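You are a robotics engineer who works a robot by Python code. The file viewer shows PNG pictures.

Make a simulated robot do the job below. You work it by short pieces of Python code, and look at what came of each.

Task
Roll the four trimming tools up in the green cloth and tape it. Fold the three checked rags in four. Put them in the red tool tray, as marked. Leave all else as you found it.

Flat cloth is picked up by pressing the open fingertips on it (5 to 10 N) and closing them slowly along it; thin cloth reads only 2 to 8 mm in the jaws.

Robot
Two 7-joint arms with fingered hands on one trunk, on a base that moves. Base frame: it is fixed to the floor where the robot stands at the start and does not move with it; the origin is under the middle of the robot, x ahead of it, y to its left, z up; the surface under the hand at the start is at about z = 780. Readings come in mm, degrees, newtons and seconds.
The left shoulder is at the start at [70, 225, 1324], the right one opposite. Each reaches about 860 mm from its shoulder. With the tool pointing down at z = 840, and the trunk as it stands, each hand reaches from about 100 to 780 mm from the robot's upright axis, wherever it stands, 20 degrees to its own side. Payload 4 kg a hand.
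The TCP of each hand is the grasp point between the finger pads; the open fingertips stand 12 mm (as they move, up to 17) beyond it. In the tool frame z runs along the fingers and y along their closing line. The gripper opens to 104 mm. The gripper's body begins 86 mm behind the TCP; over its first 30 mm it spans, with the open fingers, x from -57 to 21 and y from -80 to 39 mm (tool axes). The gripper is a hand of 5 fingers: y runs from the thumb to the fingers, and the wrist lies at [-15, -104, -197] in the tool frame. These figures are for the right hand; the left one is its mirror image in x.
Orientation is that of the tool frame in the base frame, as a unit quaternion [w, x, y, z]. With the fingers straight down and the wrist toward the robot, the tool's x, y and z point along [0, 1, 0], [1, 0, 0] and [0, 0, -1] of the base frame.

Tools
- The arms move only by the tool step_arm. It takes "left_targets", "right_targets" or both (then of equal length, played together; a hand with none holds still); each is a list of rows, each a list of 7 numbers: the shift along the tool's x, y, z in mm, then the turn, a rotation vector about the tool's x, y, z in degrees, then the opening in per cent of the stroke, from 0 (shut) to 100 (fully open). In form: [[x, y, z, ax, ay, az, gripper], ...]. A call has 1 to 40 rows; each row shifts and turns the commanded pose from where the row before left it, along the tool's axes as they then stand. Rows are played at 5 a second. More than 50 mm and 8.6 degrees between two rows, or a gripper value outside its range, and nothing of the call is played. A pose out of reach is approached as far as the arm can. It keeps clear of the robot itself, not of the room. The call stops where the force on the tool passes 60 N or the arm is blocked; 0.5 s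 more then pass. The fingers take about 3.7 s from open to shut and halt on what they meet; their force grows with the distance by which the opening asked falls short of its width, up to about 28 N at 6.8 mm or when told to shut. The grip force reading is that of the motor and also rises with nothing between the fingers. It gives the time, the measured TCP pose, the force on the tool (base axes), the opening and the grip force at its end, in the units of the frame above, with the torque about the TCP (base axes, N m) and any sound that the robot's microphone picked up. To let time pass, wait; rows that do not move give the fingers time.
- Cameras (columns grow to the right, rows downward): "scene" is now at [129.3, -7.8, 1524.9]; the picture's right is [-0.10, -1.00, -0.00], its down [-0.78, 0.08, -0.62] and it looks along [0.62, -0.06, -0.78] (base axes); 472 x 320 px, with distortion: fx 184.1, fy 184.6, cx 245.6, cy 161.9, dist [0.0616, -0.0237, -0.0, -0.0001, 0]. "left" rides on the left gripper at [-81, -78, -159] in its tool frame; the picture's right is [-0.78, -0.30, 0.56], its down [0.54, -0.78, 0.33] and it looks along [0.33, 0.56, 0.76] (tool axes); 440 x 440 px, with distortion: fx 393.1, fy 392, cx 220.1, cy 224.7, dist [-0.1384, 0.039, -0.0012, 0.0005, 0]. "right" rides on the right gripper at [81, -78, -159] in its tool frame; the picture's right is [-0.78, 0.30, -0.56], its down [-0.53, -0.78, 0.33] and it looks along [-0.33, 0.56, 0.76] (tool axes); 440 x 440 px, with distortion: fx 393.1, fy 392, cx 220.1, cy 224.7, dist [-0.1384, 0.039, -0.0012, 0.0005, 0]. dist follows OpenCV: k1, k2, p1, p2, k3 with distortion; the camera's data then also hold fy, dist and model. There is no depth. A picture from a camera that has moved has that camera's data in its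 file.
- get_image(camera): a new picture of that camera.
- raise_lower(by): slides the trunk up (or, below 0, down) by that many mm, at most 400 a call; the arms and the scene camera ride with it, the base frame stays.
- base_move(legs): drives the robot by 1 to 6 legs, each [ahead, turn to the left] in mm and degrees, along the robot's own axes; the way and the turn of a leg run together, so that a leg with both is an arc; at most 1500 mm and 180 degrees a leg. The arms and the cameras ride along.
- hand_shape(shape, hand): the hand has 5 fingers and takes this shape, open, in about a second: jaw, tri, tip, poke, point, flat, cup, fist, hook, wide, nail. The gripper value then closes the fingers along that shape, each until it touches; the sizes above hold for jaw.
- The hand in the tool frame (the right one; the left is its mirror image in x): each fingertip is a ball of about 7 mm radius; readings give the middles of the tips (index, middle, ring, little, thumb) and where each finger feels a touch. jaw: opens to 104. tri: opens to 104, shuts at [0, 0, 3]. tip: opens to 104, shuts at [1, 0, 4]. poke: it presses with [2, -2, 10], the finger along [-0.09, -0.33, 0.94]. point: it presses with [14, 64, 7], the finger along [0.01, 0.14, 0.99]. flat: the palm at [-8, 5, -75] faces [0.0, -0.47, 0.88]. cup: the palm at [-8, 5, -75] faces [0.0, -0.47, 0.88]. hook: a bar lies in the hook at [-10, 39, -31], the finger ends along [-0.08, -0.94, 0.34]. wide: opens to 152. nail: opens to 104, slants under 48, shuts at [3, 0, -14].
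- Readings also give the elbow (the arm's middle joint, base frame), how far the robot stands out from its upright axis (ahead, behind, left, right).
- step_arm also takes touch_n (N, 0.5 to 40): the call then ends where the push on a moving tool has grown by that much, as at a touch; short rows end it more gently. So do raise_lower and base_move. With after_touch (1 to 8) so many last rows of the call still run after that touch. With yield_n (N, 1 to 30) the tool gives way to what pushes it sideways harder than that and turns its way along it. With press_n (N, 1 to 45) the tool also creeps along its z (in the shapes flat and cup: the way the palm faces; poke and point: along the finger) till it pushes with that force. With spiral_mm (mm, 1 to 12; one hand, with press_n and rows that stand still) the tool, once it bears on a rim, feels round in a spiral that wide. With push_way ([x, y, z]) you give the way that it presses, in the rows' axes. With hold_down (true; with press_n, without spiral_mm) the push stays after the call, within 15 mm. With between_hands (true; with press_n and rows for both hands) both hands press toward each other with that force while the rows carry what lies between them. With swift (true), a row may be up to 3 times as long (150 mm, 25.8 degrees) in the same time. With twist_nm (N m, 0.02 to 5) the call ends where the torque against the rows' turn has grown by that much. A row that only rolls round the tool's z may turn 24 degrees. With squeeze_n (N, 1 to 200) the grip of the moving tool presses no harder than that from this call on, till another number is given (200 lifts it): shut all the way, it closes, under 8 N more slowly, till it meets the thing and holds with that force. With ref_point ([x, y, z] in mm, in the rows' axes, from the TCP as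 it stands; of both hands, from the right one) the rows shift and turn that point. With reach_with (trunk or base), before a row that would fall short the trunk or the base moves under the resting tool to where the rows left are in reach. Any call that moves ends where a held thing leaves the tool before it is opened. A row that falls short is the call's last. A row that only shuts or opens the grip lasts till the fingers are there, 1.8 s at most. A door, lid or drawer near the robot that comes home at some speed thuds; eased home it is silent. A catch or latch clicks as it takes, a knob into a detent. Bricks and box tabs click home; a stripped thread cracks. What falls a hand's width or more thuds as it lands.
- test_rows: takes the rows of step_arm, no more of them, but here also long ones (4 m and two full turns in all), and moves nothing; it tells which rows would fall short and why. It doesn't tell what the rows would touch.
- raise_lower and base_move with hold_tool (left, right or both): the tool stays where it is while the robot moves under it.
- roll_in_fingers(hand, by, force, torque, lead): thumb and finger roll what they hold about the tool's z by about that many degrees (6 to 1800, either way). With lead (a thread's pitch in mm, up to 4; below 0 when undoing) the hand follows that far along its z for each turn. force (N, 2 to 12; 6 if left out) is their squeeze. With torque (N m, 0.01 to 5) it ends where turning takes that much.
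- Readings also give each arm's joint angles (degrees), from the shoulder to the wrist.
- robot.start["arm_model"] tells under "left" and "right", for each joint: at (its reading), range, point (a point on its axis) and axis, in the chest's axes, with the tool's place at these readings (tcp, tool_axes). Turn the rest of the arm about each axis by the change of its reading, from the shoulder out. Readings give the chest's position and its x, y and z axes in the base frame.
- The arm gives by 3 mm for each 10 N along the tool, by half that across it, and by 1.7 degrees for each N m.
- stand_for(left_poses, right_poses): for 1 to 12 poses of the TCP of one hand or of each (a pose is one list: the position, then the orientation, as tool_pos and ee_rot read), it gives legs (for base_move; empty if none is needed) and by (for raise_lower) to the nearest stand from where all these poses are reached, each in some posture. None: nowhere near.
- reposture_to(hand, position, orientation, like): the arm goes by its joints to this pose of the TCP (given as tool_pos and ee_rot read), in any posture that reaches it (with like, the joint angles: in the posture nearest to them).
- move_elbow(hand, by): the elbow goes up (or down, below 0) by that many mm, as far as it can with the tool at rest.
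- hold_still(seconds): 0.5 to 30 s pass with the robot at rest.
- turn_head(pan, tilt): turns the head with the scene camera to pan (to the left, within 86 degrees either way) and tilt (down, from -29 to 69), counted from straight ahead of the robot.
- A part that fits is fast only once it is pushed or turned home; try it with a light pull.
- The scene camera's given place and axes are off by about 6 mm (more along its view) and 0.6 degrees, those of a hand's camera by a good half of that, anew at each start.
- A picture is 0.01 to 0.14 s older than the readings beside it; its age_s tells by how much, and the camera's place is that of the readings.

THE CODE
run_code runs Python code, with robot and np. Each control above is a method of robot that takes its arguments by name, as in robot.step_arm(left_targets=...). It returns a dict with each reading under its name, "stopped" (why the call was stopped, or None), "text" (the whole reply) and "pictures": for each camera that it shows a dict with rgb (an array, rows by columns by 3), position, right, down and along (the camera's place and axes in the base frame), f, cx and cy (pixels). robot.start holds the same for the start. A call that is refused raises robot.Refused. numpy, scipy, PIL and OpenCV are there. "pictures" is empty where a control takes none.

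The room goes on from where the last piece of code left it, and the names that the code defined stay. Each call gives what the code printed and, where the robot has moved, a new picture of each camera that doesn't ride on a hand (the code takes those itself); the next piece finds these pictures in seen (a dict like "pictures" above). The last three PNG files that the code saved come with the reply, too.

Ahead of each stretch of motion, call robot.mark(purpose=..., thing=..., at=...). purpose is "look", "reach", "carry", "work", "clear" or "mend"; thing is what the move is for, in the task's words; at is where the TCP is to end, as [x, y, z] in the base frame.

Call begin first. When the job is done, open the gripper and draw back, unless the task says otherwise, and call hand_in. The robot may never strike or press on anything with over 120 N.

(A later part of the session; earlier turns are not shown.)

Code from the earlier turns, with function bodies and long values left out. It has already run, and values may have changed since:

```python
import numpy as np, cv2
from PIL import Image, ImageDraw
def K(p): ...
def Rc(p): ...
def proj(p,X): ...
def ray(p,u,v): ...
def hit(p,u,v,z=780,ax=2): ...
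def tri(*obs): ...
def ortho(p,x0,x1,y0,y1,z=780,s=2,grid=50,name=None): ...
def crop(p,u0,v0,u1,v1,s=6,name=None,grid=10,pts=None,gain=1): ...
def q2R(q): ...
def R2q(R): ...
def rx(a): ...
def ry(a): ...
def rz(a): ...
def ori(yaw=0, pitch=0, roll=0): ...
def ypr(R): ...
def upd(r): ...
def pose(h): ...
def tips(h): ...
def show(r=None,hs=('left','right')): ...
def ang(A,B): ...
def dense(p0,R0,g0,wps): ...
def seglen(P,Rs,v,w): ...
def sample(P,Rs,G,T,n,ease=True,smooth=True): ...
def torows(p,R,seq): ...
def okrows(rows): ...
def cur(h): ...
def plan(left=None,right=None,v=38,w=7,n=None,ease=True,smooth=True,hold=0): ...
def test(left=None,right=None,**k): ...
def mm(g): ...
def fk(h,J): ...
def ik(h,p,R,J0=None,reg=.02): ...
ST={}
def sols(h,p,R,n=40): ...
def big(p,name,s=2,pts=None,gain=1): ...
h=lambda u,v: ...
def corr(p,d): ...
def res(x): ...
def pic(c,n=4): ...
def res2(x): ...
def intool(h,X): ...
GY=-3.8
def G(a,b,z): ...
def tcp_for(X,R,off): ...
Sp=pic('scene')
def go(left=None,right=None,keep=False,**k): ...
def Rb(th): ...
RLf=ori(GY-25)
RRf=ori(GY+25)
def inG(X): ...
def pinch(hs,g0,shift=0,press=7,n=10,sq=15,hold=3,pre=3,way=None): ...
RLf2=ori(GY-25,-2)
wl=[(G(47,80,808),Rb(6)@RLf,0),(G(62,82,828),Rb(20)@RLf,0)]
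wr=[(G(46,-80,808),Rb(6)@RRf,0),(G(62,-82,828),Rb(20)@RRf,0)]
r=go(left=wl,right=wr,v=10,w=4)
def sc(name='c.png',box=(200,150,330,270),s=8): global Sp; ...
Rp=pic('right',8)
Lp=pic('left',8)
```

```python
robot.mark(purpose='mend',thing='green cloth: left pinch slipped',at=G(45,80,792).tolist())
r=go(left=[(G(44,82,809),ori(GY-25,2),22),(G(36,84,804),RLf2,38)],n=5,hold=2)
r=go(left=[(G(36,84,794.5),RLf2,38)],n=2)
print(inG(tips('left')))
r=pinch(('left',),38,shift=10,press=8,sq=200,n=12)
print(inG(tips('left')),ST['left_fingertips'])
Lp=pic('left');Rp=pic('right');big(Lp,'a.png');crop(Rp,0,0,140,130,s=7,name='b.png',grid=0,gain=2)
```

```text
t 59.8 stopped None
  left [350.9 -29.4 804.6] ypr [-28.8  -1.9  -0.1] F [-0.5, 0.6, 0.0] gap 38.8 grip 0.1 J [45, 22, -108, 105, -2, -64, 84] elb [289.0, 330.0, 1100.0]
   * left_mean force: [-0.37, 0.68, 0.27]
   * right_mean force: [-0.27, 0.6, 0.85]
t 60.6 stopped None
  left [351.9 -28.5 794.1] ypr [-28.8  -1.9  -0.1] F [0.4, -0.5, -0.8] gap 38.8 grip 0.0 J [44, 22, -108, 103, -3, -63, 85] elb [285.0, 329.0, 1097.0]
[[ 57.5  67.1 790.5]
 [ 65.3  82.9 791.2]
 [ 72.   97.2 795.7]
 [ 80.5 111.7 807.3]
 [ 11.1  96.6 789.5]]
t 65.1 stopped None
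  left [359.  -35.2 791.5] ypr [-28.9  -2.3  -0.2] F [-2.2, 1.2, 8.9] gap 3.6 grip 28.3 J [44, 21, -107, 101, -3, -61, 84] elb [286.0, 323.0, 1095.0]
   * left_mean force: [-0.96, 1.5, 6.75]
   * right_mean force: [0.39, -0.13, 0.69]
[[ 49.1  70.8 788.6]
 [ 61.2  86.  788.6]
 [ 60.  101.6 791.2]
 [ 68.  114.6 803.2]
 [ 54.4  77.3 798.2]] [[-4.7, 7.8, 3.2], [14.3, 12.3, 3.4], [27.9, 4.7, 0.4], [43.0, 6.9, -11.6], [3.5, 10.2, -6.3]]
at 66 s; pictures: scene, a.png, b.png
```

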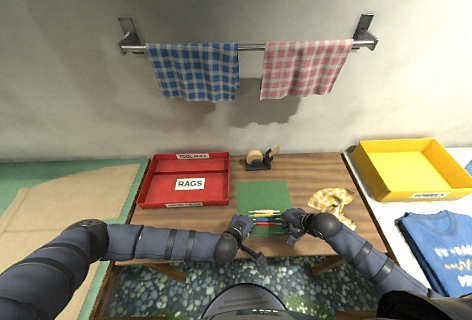

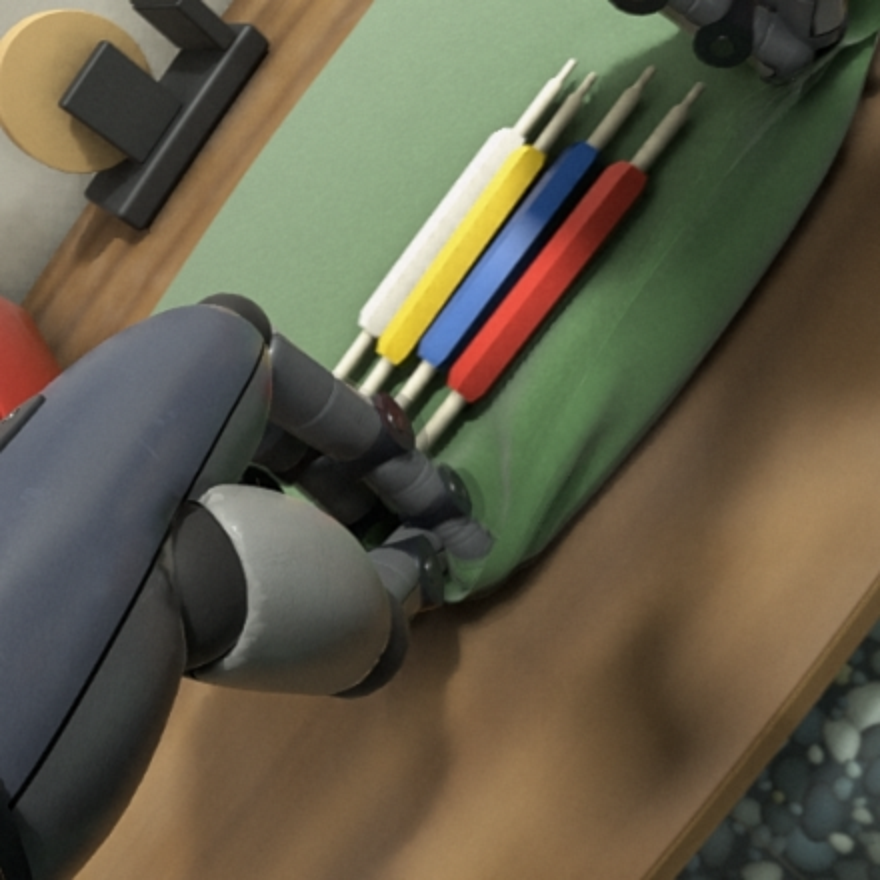

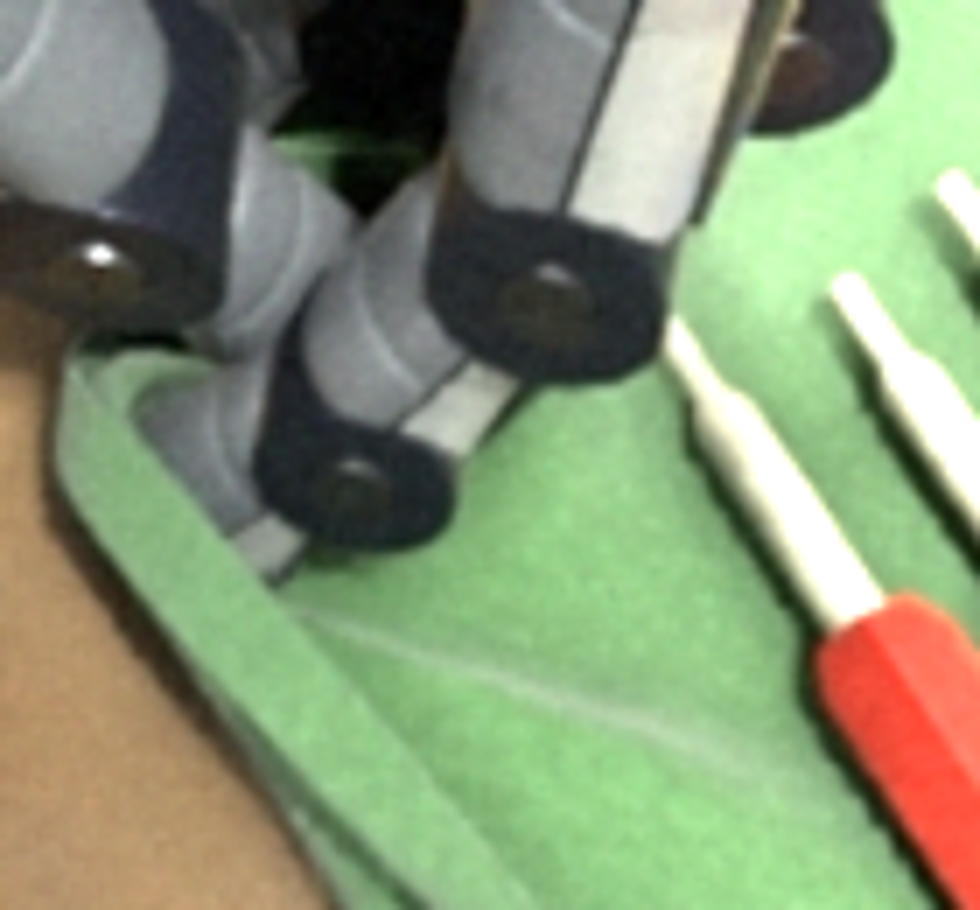

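```python
robot.mark(purpose='work',thing='green cloth: turn the near edge over the tools',at=G(150,-78,818).tolist())
wl=[(G(50,73,808),Rb(7)@RLf,0),(G(66,72,826),Rb(20)@RLf,0)]
wr=[(G(51,-80,812),Rb(11)@RRf,0),(G(66,-78,826),Rb(20)@RRf,0)]
r=go(left=wl,right=wr,v=8,w=4)
print(ST['left_fingertips'],ST['right_fingertips'])
Lp=pic('left');Rp=pic('right');big(Lp,'a.png');big(Rp,'b.png');sc()
```

```text
t 67.9 stopped None
  left [381.9 -41.4 821.7] ypr [-30.1  18.4  -8.8] F [-0.4, -1.6, -0.7] gap 2.5 grip 28.0 J [56, 18, -102, 94, 40, -56, 66] elb [334.0, 307.0, 1143.0]
  right [ 371.1 -192.7  826. ] ypr [22.5 18.2  8.8] F [-1.5, -0.3, 0.3] gap 0.4 grip 15.2 J [0, 36, -28, 110, 35, -71, 15] elb [88.0, -412.0, 1053.0]
[[-7.8, 1.6, 2.2], [11.7, 10.8, 4.3], [27.9, 4.7, 0.4], [43.0, 6.9, -11.6], [1.2, 12.1, -5.1]] [[5.6, 7.3, 3.8], [-10.4, 5.3, 2.8], [-26.6, 1.1, 0.1], [-42.1, 2.3, -12.2], [-1.3, 0.4, 0.0]]
at 68 s; pictures: scene, a.png, b.png, c.png
```

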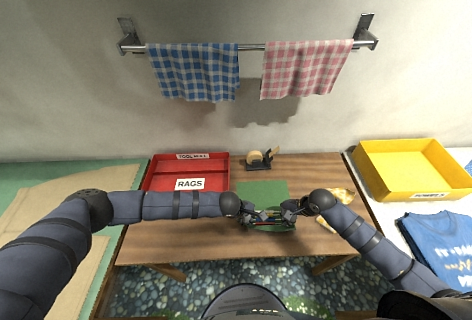

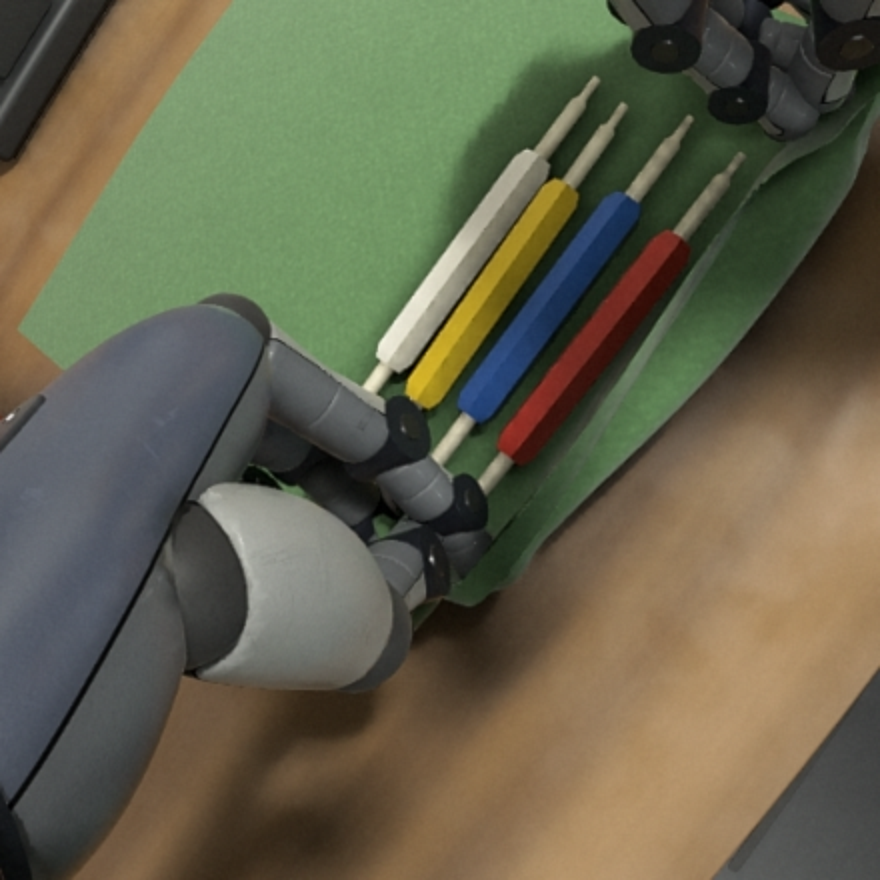

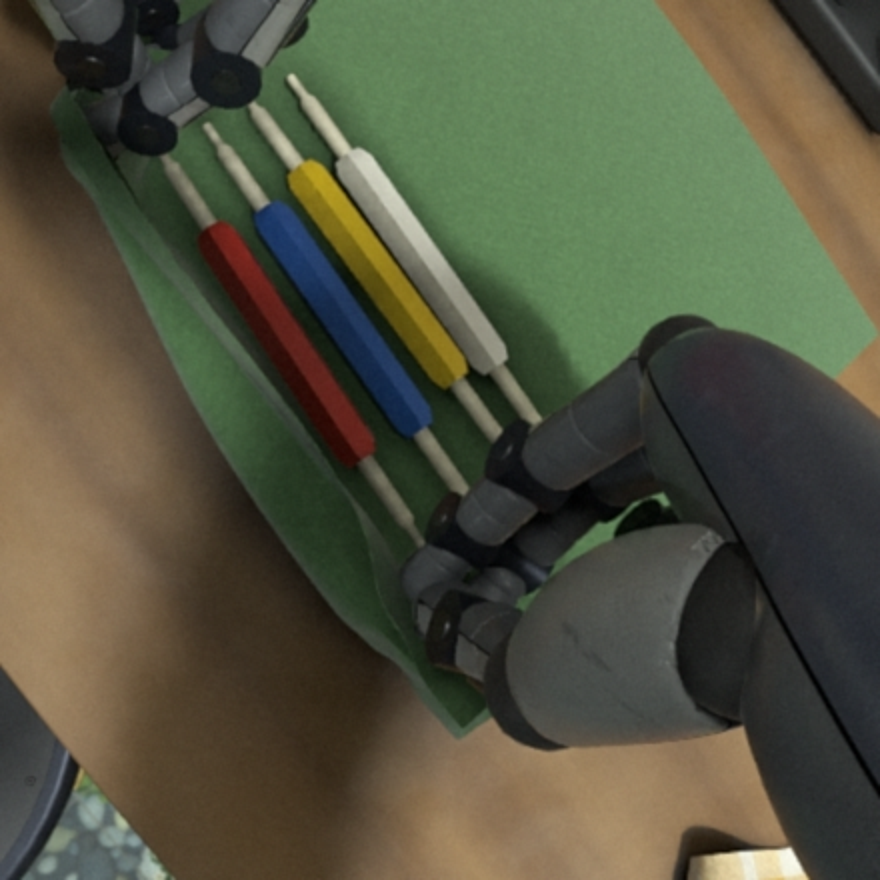

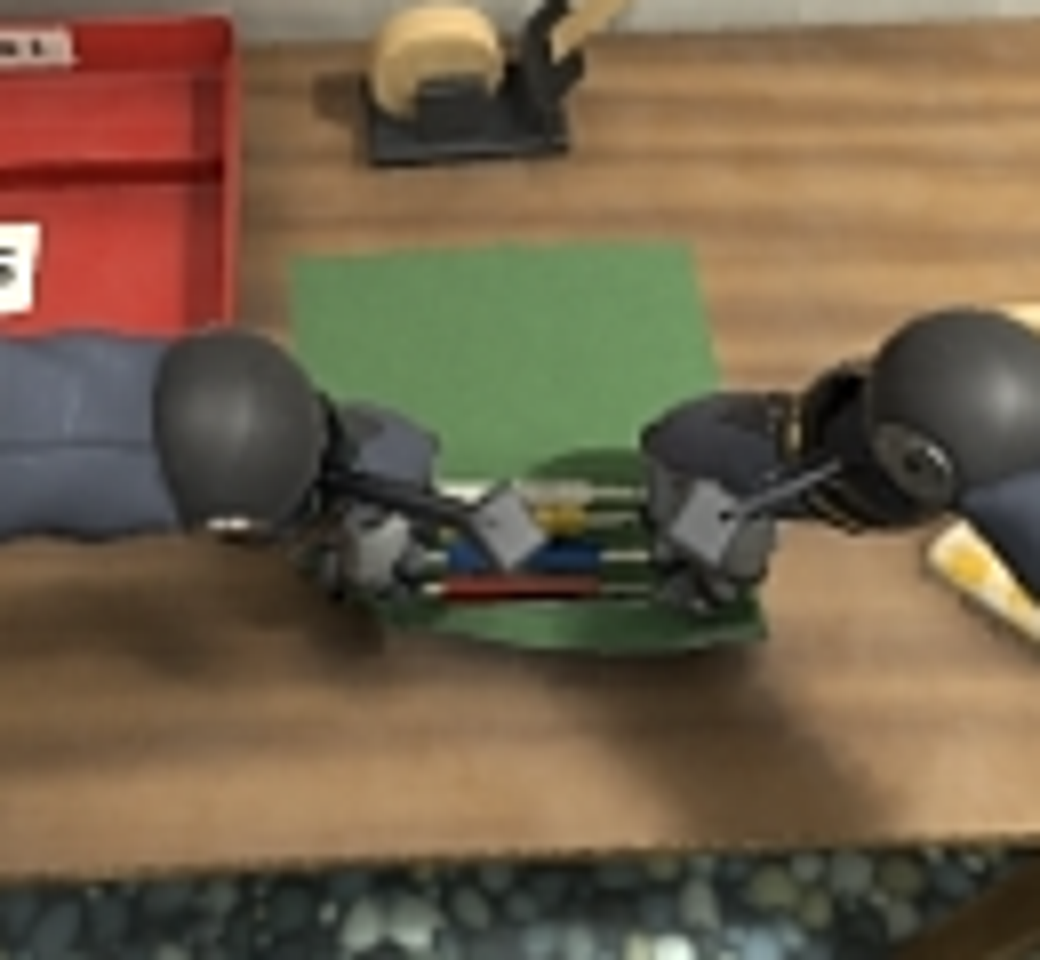

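```python
wl=[(G(102,72,828),Rb(35)@RLf,0),(G(150,72,818),Rb(54)@RLf,0)]
wr=[(G(102,-77,828),Rb(35)@RRf,0),(G(150,-77,818),Rb(54)@RRf,0)]
t=test(left=wl,right=wr,v=10,w=4)
if 'every row' in t['text']:
    r=go(left=wl,right=wr,v=10,w=4)
    print(ST['left_fingertips'],ST['right_fingertips'])
    Lp=pic('left');Rp=pic('right');big(Lp,'a.png');big(Rp,'b.png');sc()
```

```text
11 rows: every row is in reach
left fingertips at the last pose, as now bent (base frame): [[463.0, -55.0, 814.0], [472.0, -41.0, 799.0], [476.0, -24.0, 802.0], [492.0, -12.0, 802.0], [476.0, -52.0, 807.0]]
right fingertips at the last pose, as now bent (base frame): [[455.0, -190.0, 812.0], [457.0, -205.0, 809.0], [461.0, -222.0, 808.0], [474.0, -236.0, 808.0], [455.0, -198.0, 817.0]]
t 70.6 stopped None
  left [463.8 -48.6 818.3] ypr [-41.9  47.2 -29.8] F [0.5, -1.1, 0.4] gap 2.3 grip 28.1 J [57, -11, -88, 20, 93, -74, 5] elb [340.0, 143.0, 1153.0]
  right [ 454.6 -197.   818.6] ypr [34.5 47.1 30.2] F [-2.0, 0.5, 0.0] gap 0.4 grip 14.6 J [34, 20, -33, 56, 53, -94, -1] elb [262.0, -325.0, 1075.0]
[[-9.0, 0.8, 1.1], [11.9, 11.9, 4.3], [27.9, 4.7, 0.4], [43.0, 6.9, -11.6], [0.7, 12.5, -6.4]] [[5.6, 7.3, 3.8], [-10.4, 5.3, 2.8], [-26.6, 1.1, 0.1], [-42.1, 2.3, -12.2], [-1.3, 0.4, 0.0]]
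at 71 s; pictures: scene, a.png, b.png, c.png
```

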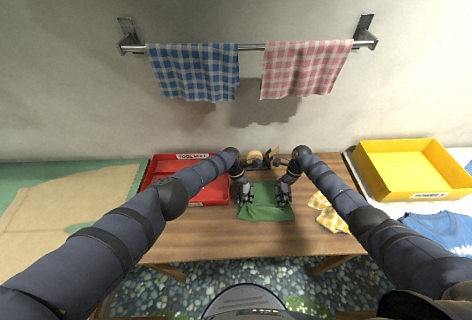

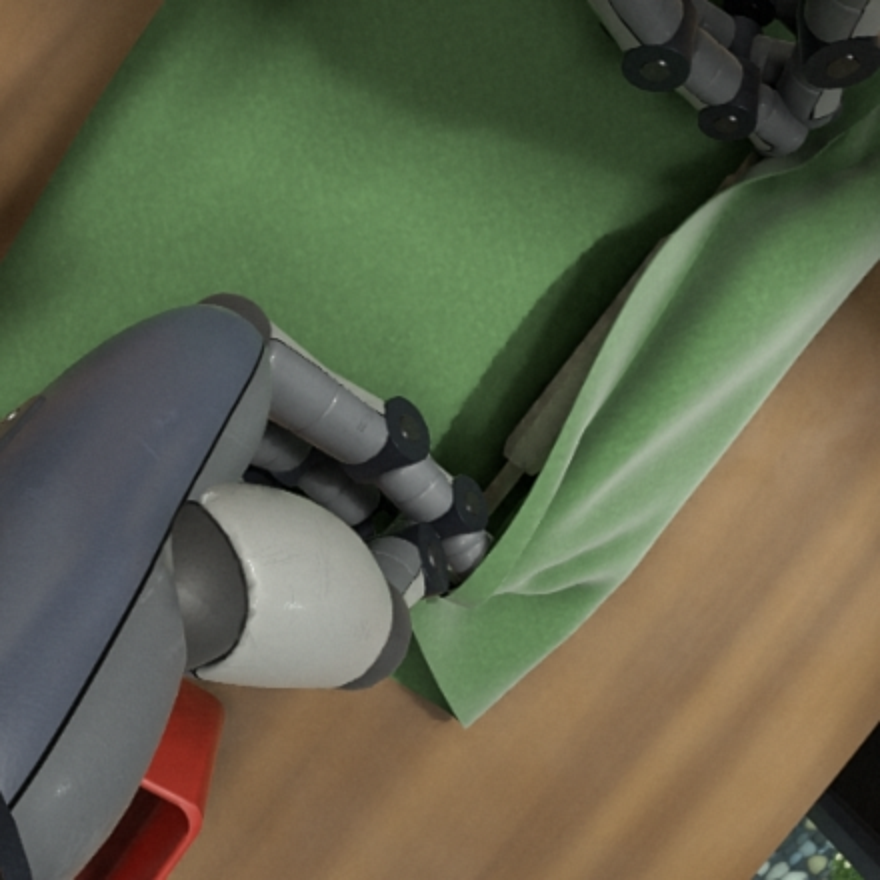

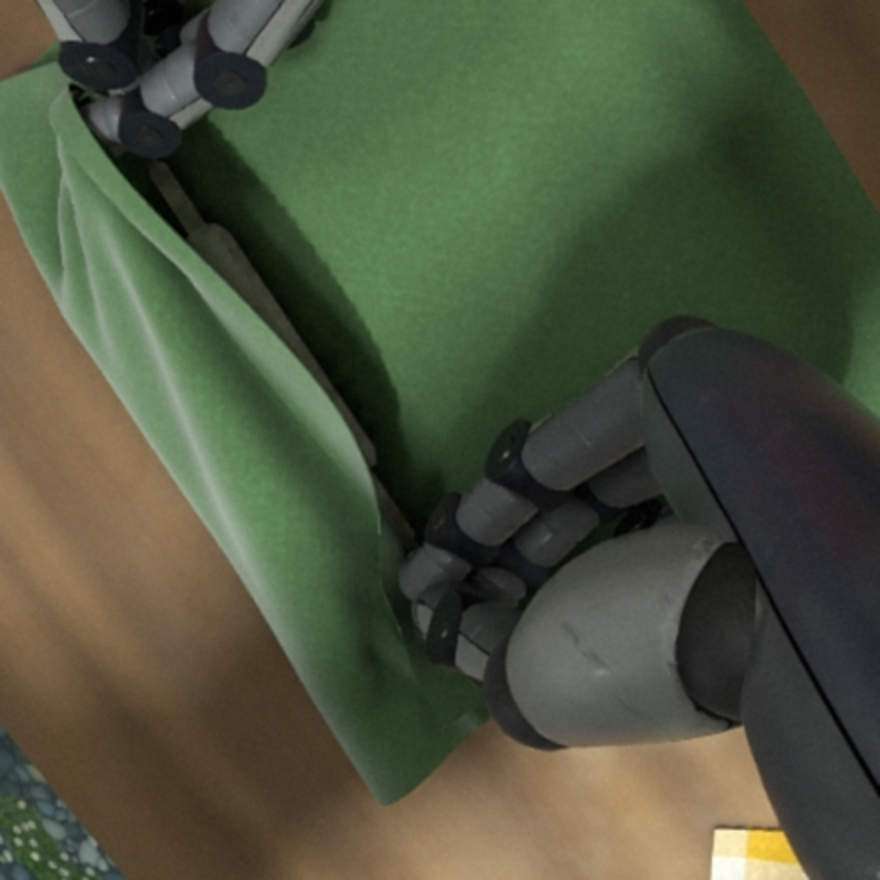

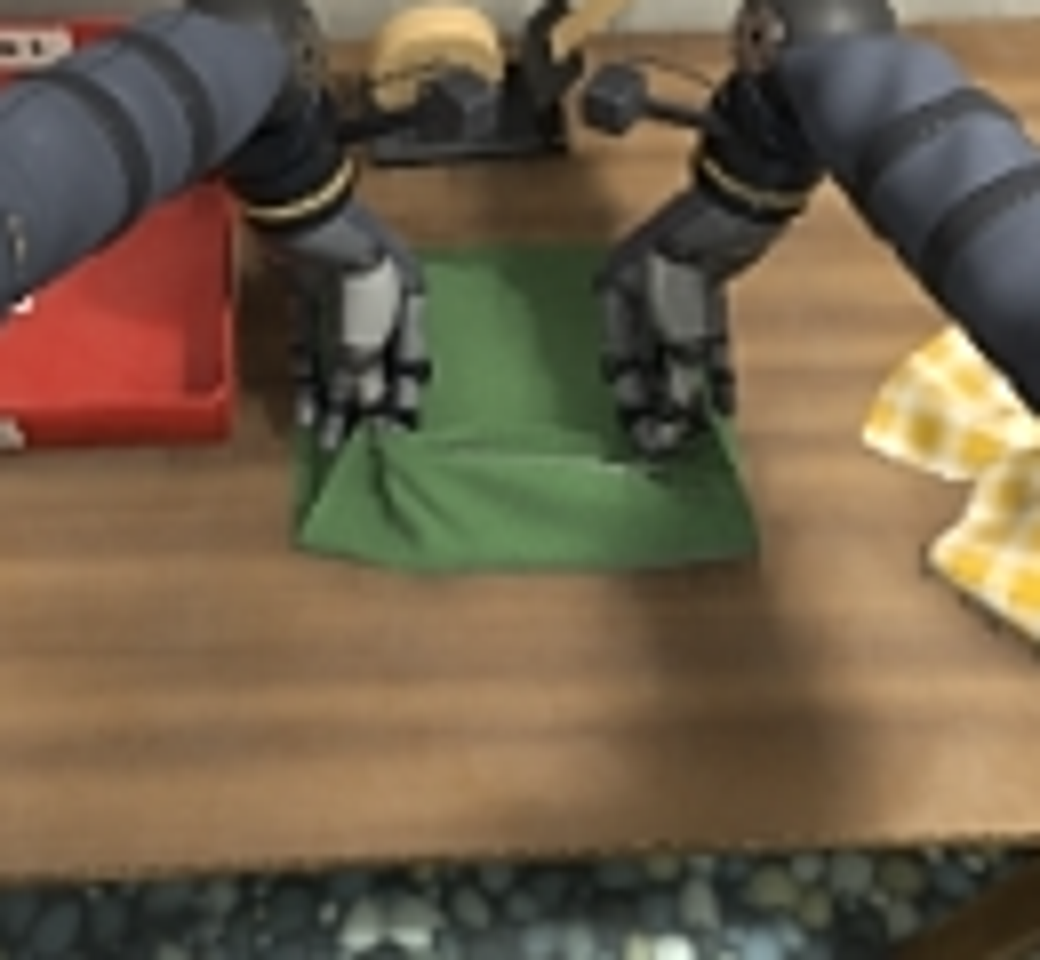

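```python
ortho(Lp,370,560,-260,40,z=789,s=3.5,name='a.png',grid=20);ortho(Rp,370,560,-260,40,z=789,s=3.5,name='b.png',grid=20)
print('foldL',tri((Lp,)+h(464,726),(Sp,200+296/8,150+545/8)))
print('foldR',tri((Rp,)+h(386,806),(Sp,200+760/8,150+550/8)))
print('white L handle end',tri((Lp,)+h(515,465),(Rp,)+h(200,232)))
crop(Rp,120,180,300,420,s=4,name='c.png',grid=0,gain=2.2)
```

```text
foldL (array([426. ,  -3.2, 789.1]), [0.5, 0.5])
foldR (array([ 396.3, -236.3,  802.9]), [2.1, 2.1])
white L handle end (array([457.8, -79.2, 787.6]), [0.3, 0.3])
at 71 s; pictures: a.png, b.png, c.png
```

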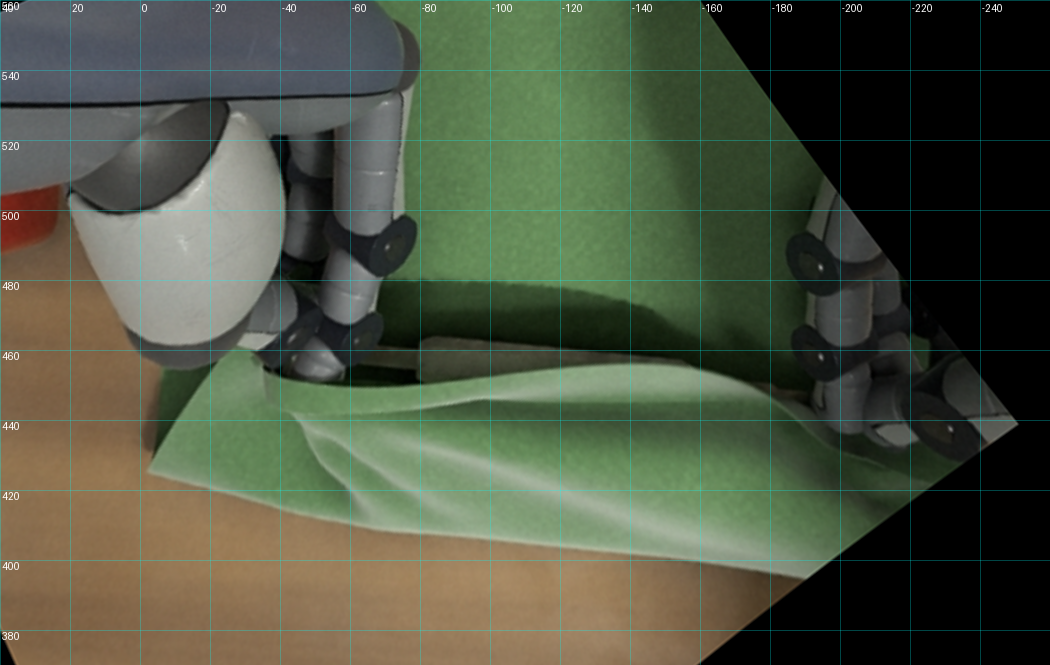

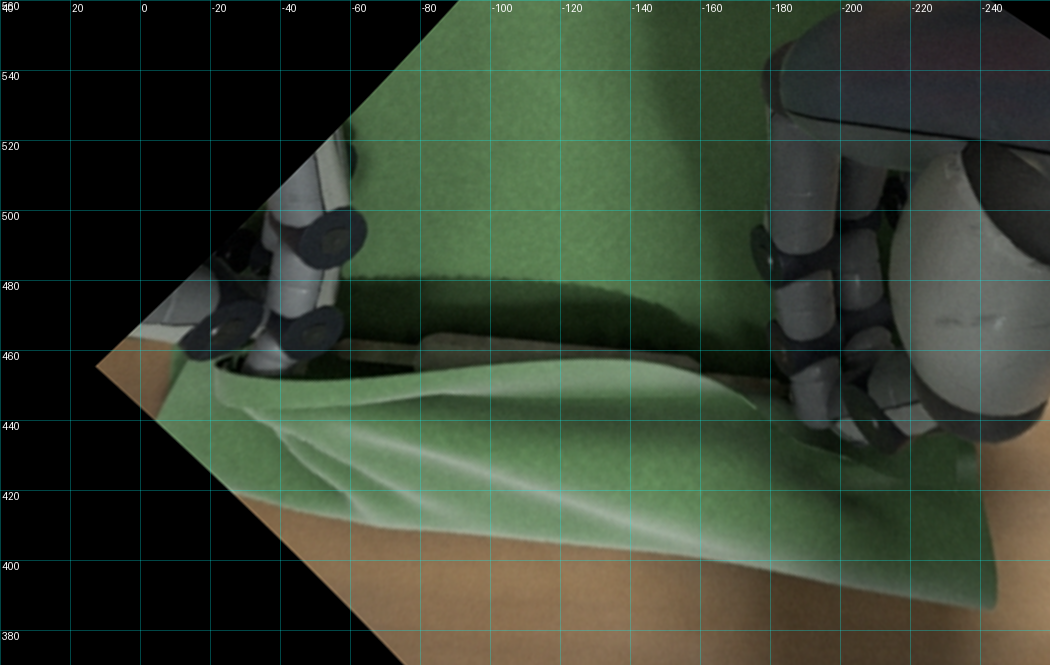

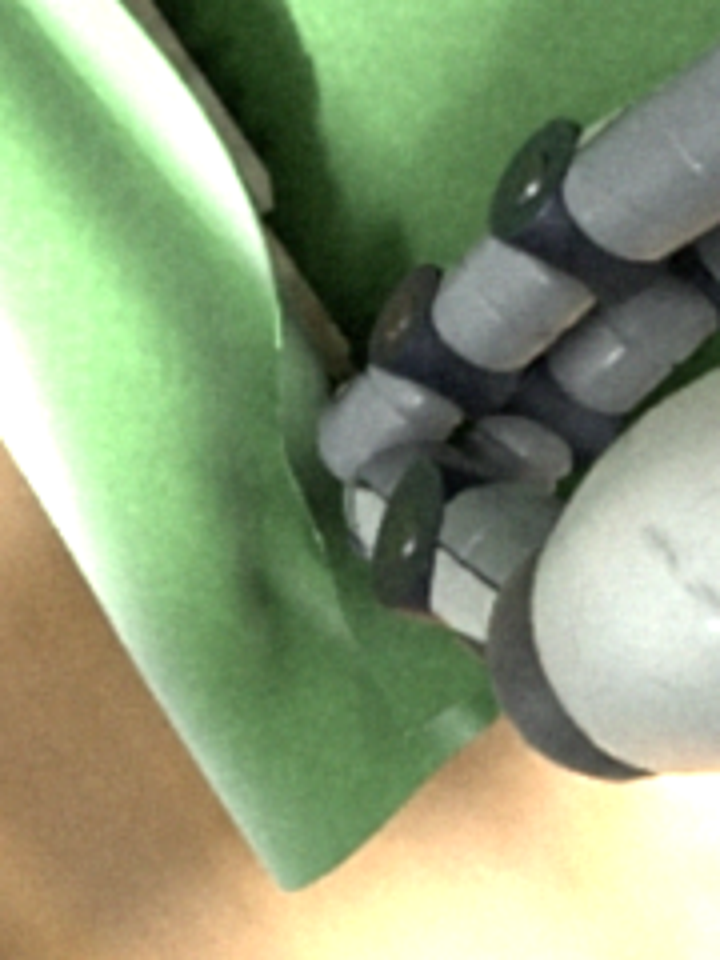

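```python
wl=[(G(160,73,815),Rb(45)@RLf,0)]
wr=[(G(172,-76,811),Rb(45)@RRf,0)]
r=go(left=wl,right=wr,v=7,w=3)
Lp=pic('left');Rp=pic('right');big(Lp,'a.png');big(Rp,'b.png');sc()
```

```text
t 72.5 stopped None
  left [475.2 -47.9 815.6] ypr [-37.2  40.1 -22.9] F [-0.6, -0.1, -1.7] gap 2.3 grip 27.8 J [59, -2, -93, 39, 90, -64, 15] elb [351.0, 194.0, 1153.0]
  right [ 477.3 -197.4  810.2] ypr [29.7 39.9 22.7] F [-0.8, -1.0, -0.8] gap 0.2 grip 15.0 J [33, 21, -33, 60, 50, -88, -1] elb [254.0, -331.0, 1070.9]
at 73 s; pictures: scene, a.png, b.png, c.png
```

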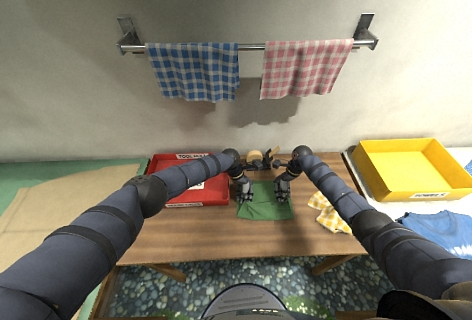

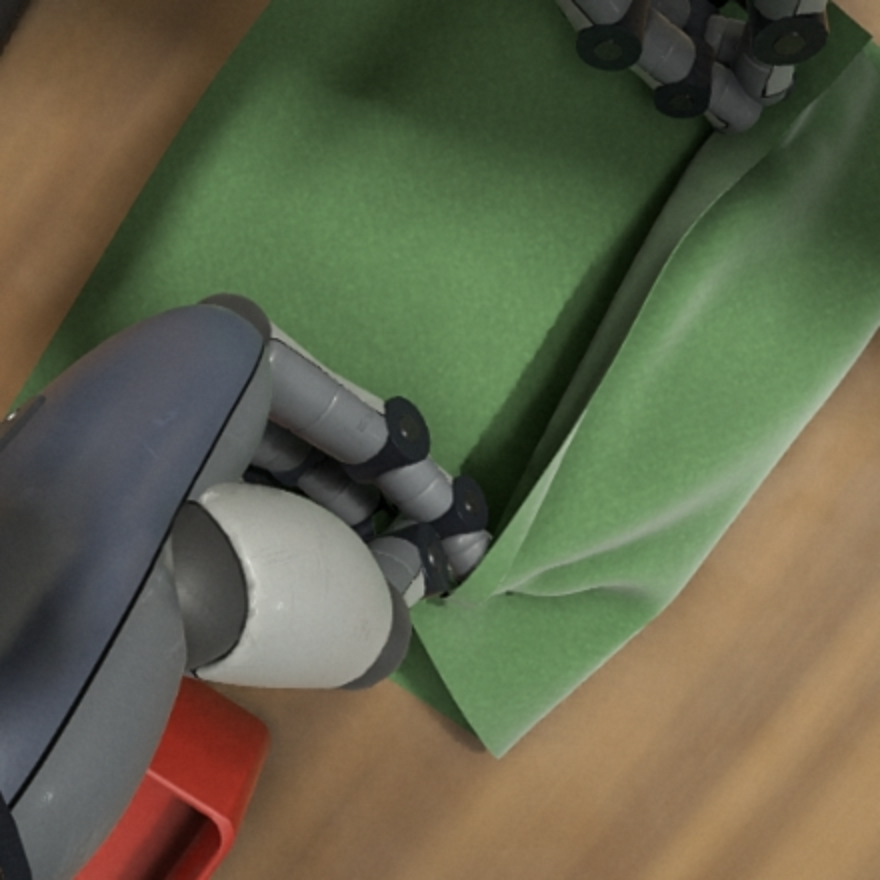

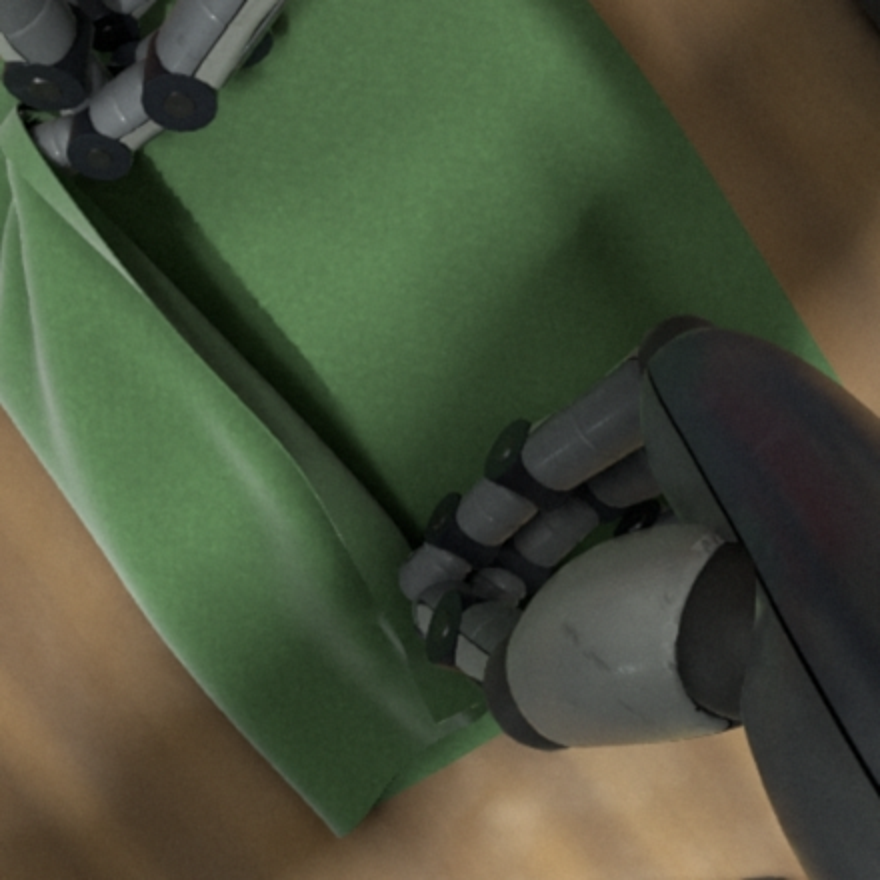

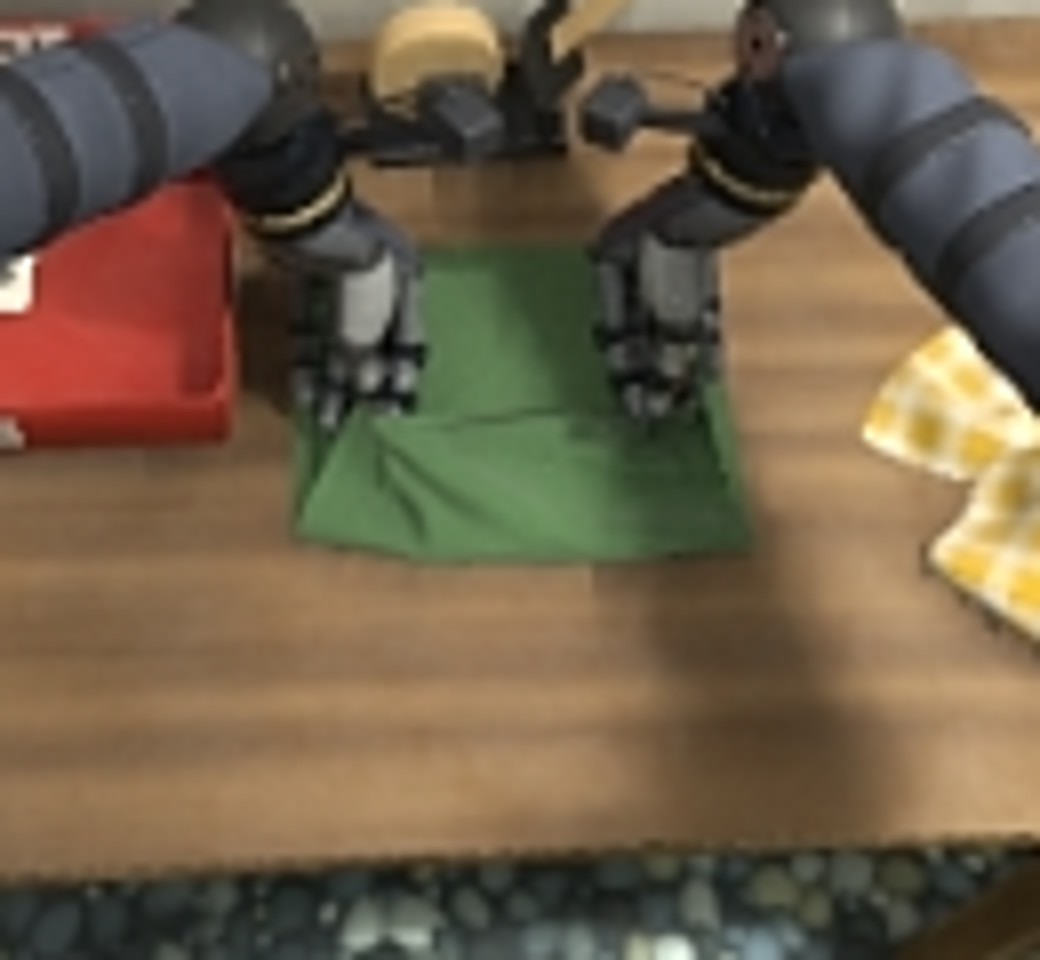

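```python
robot.mark(purpose='clear',thing='green cloth flap',at=G(185,-76,835).tolist())
r=go(left=[(G(163,73,817),Rb(43)@RLf,22)],right=[(G(175,-76,814),Rb(43)@RRf,22)],n=3,hold=3)
Lp=pic('left');big(Lp,'a.png')
r=go(left=[(G(182,74,828),Rb(35)@RLf,25),(G(185,80,860),Rb(20)@RLf,30)],right=[(G(192,-76,826),Rb(35)@RRf,25),(G(190,-76,860),Rb(20)@RRf,35)],v=14,w=5)
Lp=pic('left');Rp=pic('right');big(Rp,'b.png');sc()
```

```text
t 74.0 stopped None
  left [478.1 -48.7 816.7] ypr [-36.3  38.  -21.4] F [0.5, 0.7, -0.4] gap 23.4 grip 0.1 J [59, 0, -94, 43, 88, -62, 18] elb [353.0, 204.0, 1154.0]
  right [ 478.5 -198.5  813.8] ypr [29.1 38.  21.7] F [0.5, 0.6, -1.5] gap 25.3 grip 0.2 J [32, 22, -32, 63, 50, -87, -1] elb [247.0, -337.0, 1069.0]
   * left_mean force: [0.47, 1.56, -0.73]
   * right_mean force: [0.62, 0.53, -1.57]
t 76.0 stopped None
  left [499.4 -42.7 859.8] ypr [-30.3  18.2  -9. ] F [0.4, -0.7, 0.3] gap 29.3 grip 0.1 J [66, 13, -101, 76, 62, -50, 47] elb [368.0, 278.0, 1191.0]
  right [ 495.  -198.4  860.2] ypr [22.3 18.3  8.7] F [-0.9, 0.1, -0.1] gap 37.2 grip 0.0 J [21, 30, -30, 91, 42, -77, 8] elb [192.0, -380.0, 1060.0]
at 76 s; pictures: scene, a.png, b.png, c.png
```

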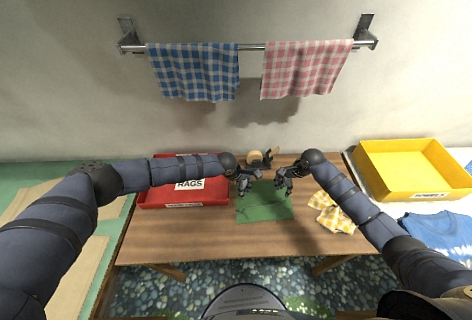

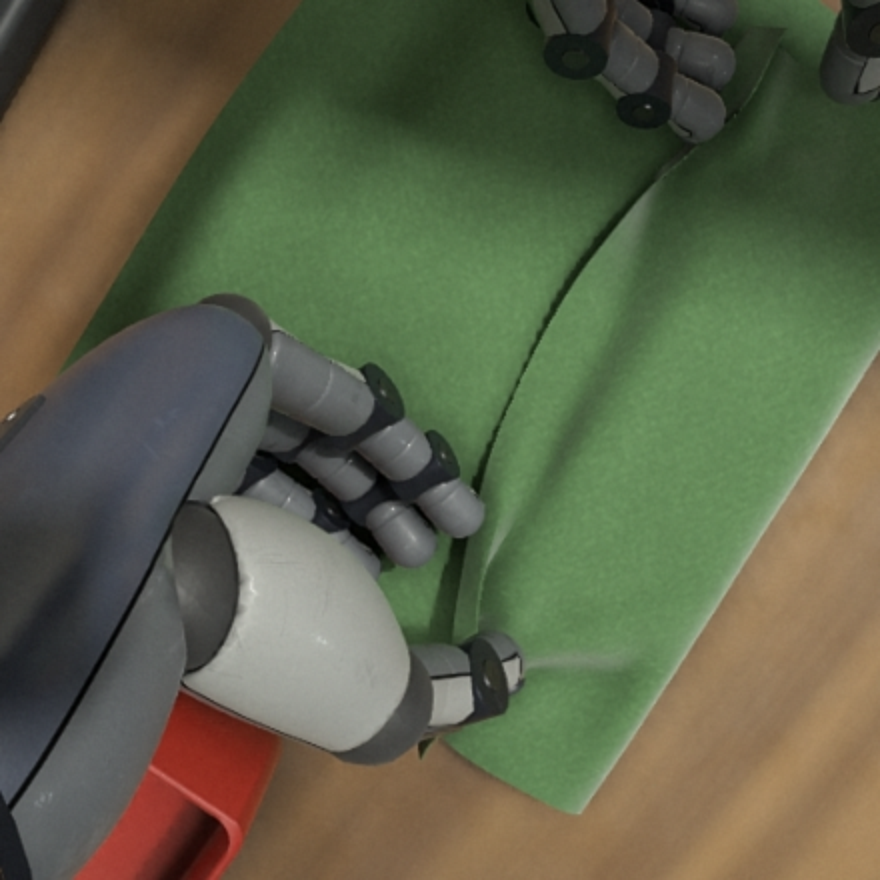

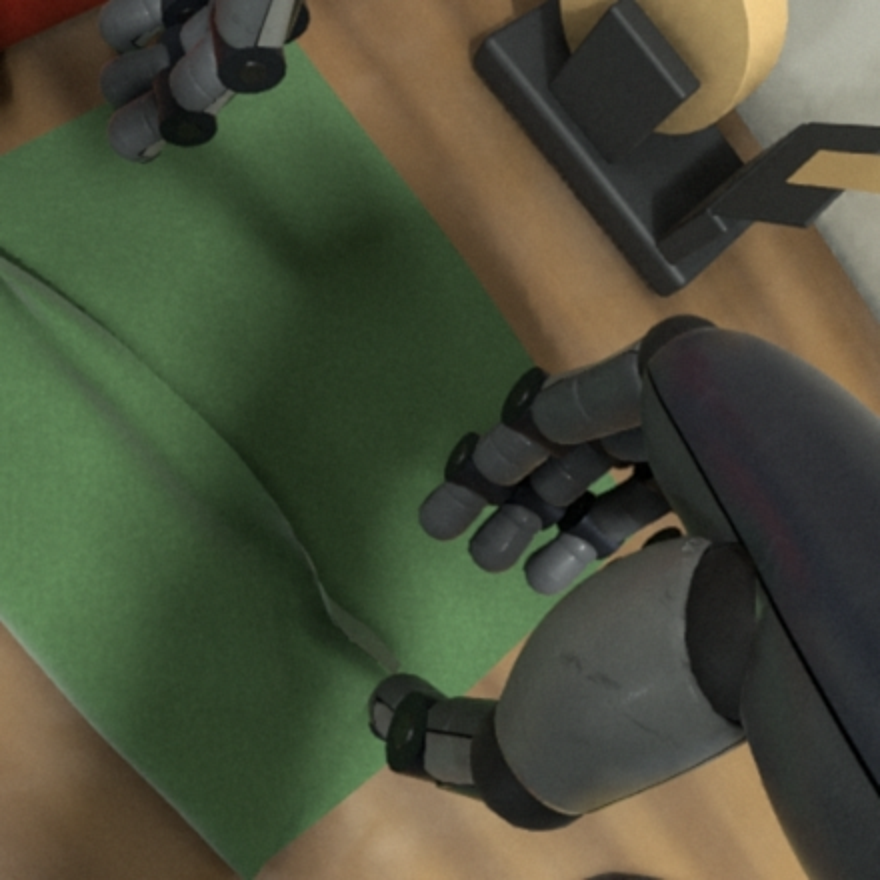

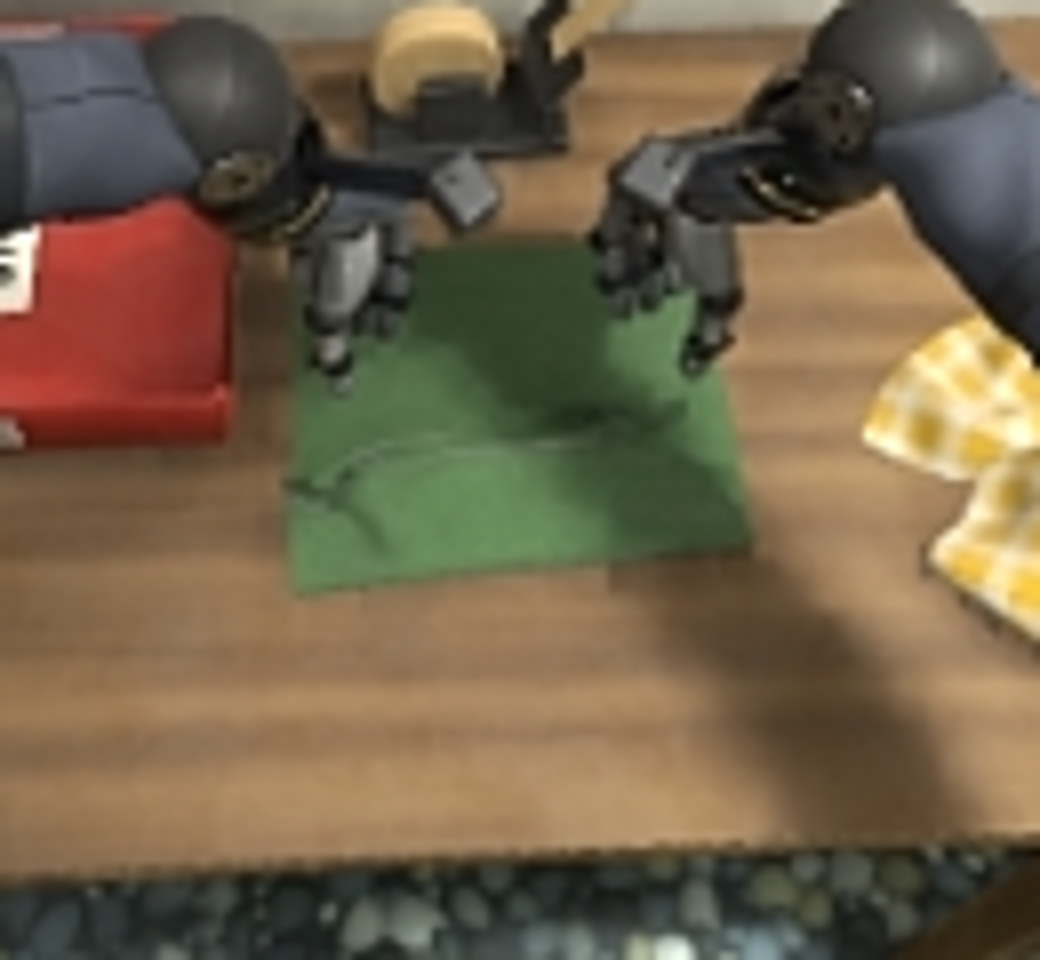

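```python
import matplotlib; matplotlib.use('Agg'); import matplotlib.pyplot as plt
def sweep(P,x0,x1,y0,y1,z0=780,z1=830,dz=1,s=1.5,win=7,name=None,hp=3):
    zs=np.arange(z0,z1+.1,dz);C=[]
    for z in zs:
        I=[]
        for p in P:
            a=np.asarray(ortho(p,x0,x1,y0,y1,z=z,s=s,grid=0)).astype(np.float32).mean(2); m=a>0
            a=np.log(a+8); a=cv2.GaussianBlur(a,(0,0),.7)-cv2.GaussianBlur(a,(0,0),hp); I.append(np.clip(a,-.05,.05))
        B=lambda a:cv2.GaussianBlur(a,(0,0),win)
        c=0;k=0
        for i in range(len(I)):
            for j in range(i): c=c+B(I[i]*I[j])/np.sqrt(B(I[i]**2)*B(I[j]**2)+1e-12);k+=1
        C.append(c/k)
    C=np.array(C);Z=zs[C.argmax(0)];Q=C.max(0)
    if name:
        f,ax=plt.subplots(figsize=(12,12*(x1-x0)/(y1-y0)*.85+.5)); im=ax.imshow(np.where(Q>.3,Z,np.nan),extent=[y1,y0,x0,x1],cmap='turbo',vmin=z0,vmax=z1); plt.colorbar(im); ax.grid(alpha=.3); f.tight_layout(); f.savefig(name,dpi=90); plt.close(f)
    return Z,Q
try:
    Lp=pic('left',10);Rp=pic('right',10)
    Z,Q=sweep([Lp,Rp],380,560,-260,30,name='a.png')
except Exception as e: print(e)
ortho(Lp,370,560,-260,40,z=795,s=3.5,name='b.png',grid=20);ortho(Rp,370,560,-260,40,z=795,s=3.5,name='c.png',grid=20)
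```

```text
Traceback (most recent call last):
  File "code39", line 2, in <module>
    import matplotlib; matplotlib.use('Agg'); import matplotlib.pyplot as plt
    ^^^^^^^^^^^^^^^^^
ModuleNotFoundError: No module named 'matplotlib'
at 76 s; pictures: none, as the robot has not moved
```

```python
def sweep(P,x0,x1,y0,y1,z0=780,z1=830,dz=1,s=1.5,win=7,name=None,hp=3,thr=.3,up=2.4):
    zs=np.arange(z0,z1+.1,dz);C=[]
    for z in zs:
        I=[]
        for p in P:
            a=np.asarray(ortho(p,x0,x1,y0,y1,z=z,s=s,grid=0)).astype(np.float32).mean(2)
            a=np.log(a+8); a=cv2.GaussianBlur(a,(0,0),.7)-cv2.GaussianBlur(a,(0,0),hp); I.append(np.clip(a,-.03,.03))
        B=lambda a:cv2.GaussianBlur(a,(0,0),win)
        c=0;k=0
        for i in range(len(I)):
            for j in range(i): c=c+B(I[i]*I[j])/np.sqrt(B(I[i]**2)*B(I[j]**2)+1e-12);k+=1
        C.append(c/k)
    C=np.array(C);Z=zs[C.argmax(0)];Q=C.max(0)
    if name:
        col=cv2.applyColorMap(((Z-z0)/(z1-z0)*255).astype(np.uint8),cv2.COLORMAP_TURBO)[...,::-1].copy(); col[Q<thr]=0
        im=Image.fromarray(col); im=im.resize((int(im.width*up),int(im.height*up)),Image.NEAREST); d=ImageDraw.Draw(im); S=s*up
        for x in range(int(np.ceil(x0/10))*10+10,int(x1),10):
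            d.text((0,(x1-x)*S-5),str(x),fill='white')
            for y in range(int(np.ceil(y0/20))*20+20,int(y1)-5,20):
                i,j=int((x1-x)*s),int((y1-y)*s)
                if Q[i,j]>thr: d.text(((y1-y)*S-6,(x1-x)*S-5),str(int(Z[i,j]-781)),fill='white')
        for y in range(int(np.ceil(y0/20))*20,int(y1),20): d.text(((y1-y)*S-10,0),str(y),fill='white')
        im.save(name)
    return Z,Q
Lp=pic('left',10);Rp=pic('right',10)
Z,Q=sweep([Lp,Rp],380,560,-260,30,name='a.png')
ortho(Lp,370,560,-260,40,z=795,s=3.5,name='b.png',grid=20);ortho(Rp,370,560,-260,40,z=795,s=3.5,name='c.png',grid=20)
```

```text
at 76 s; pictures: a.png, b.png, c.png
```

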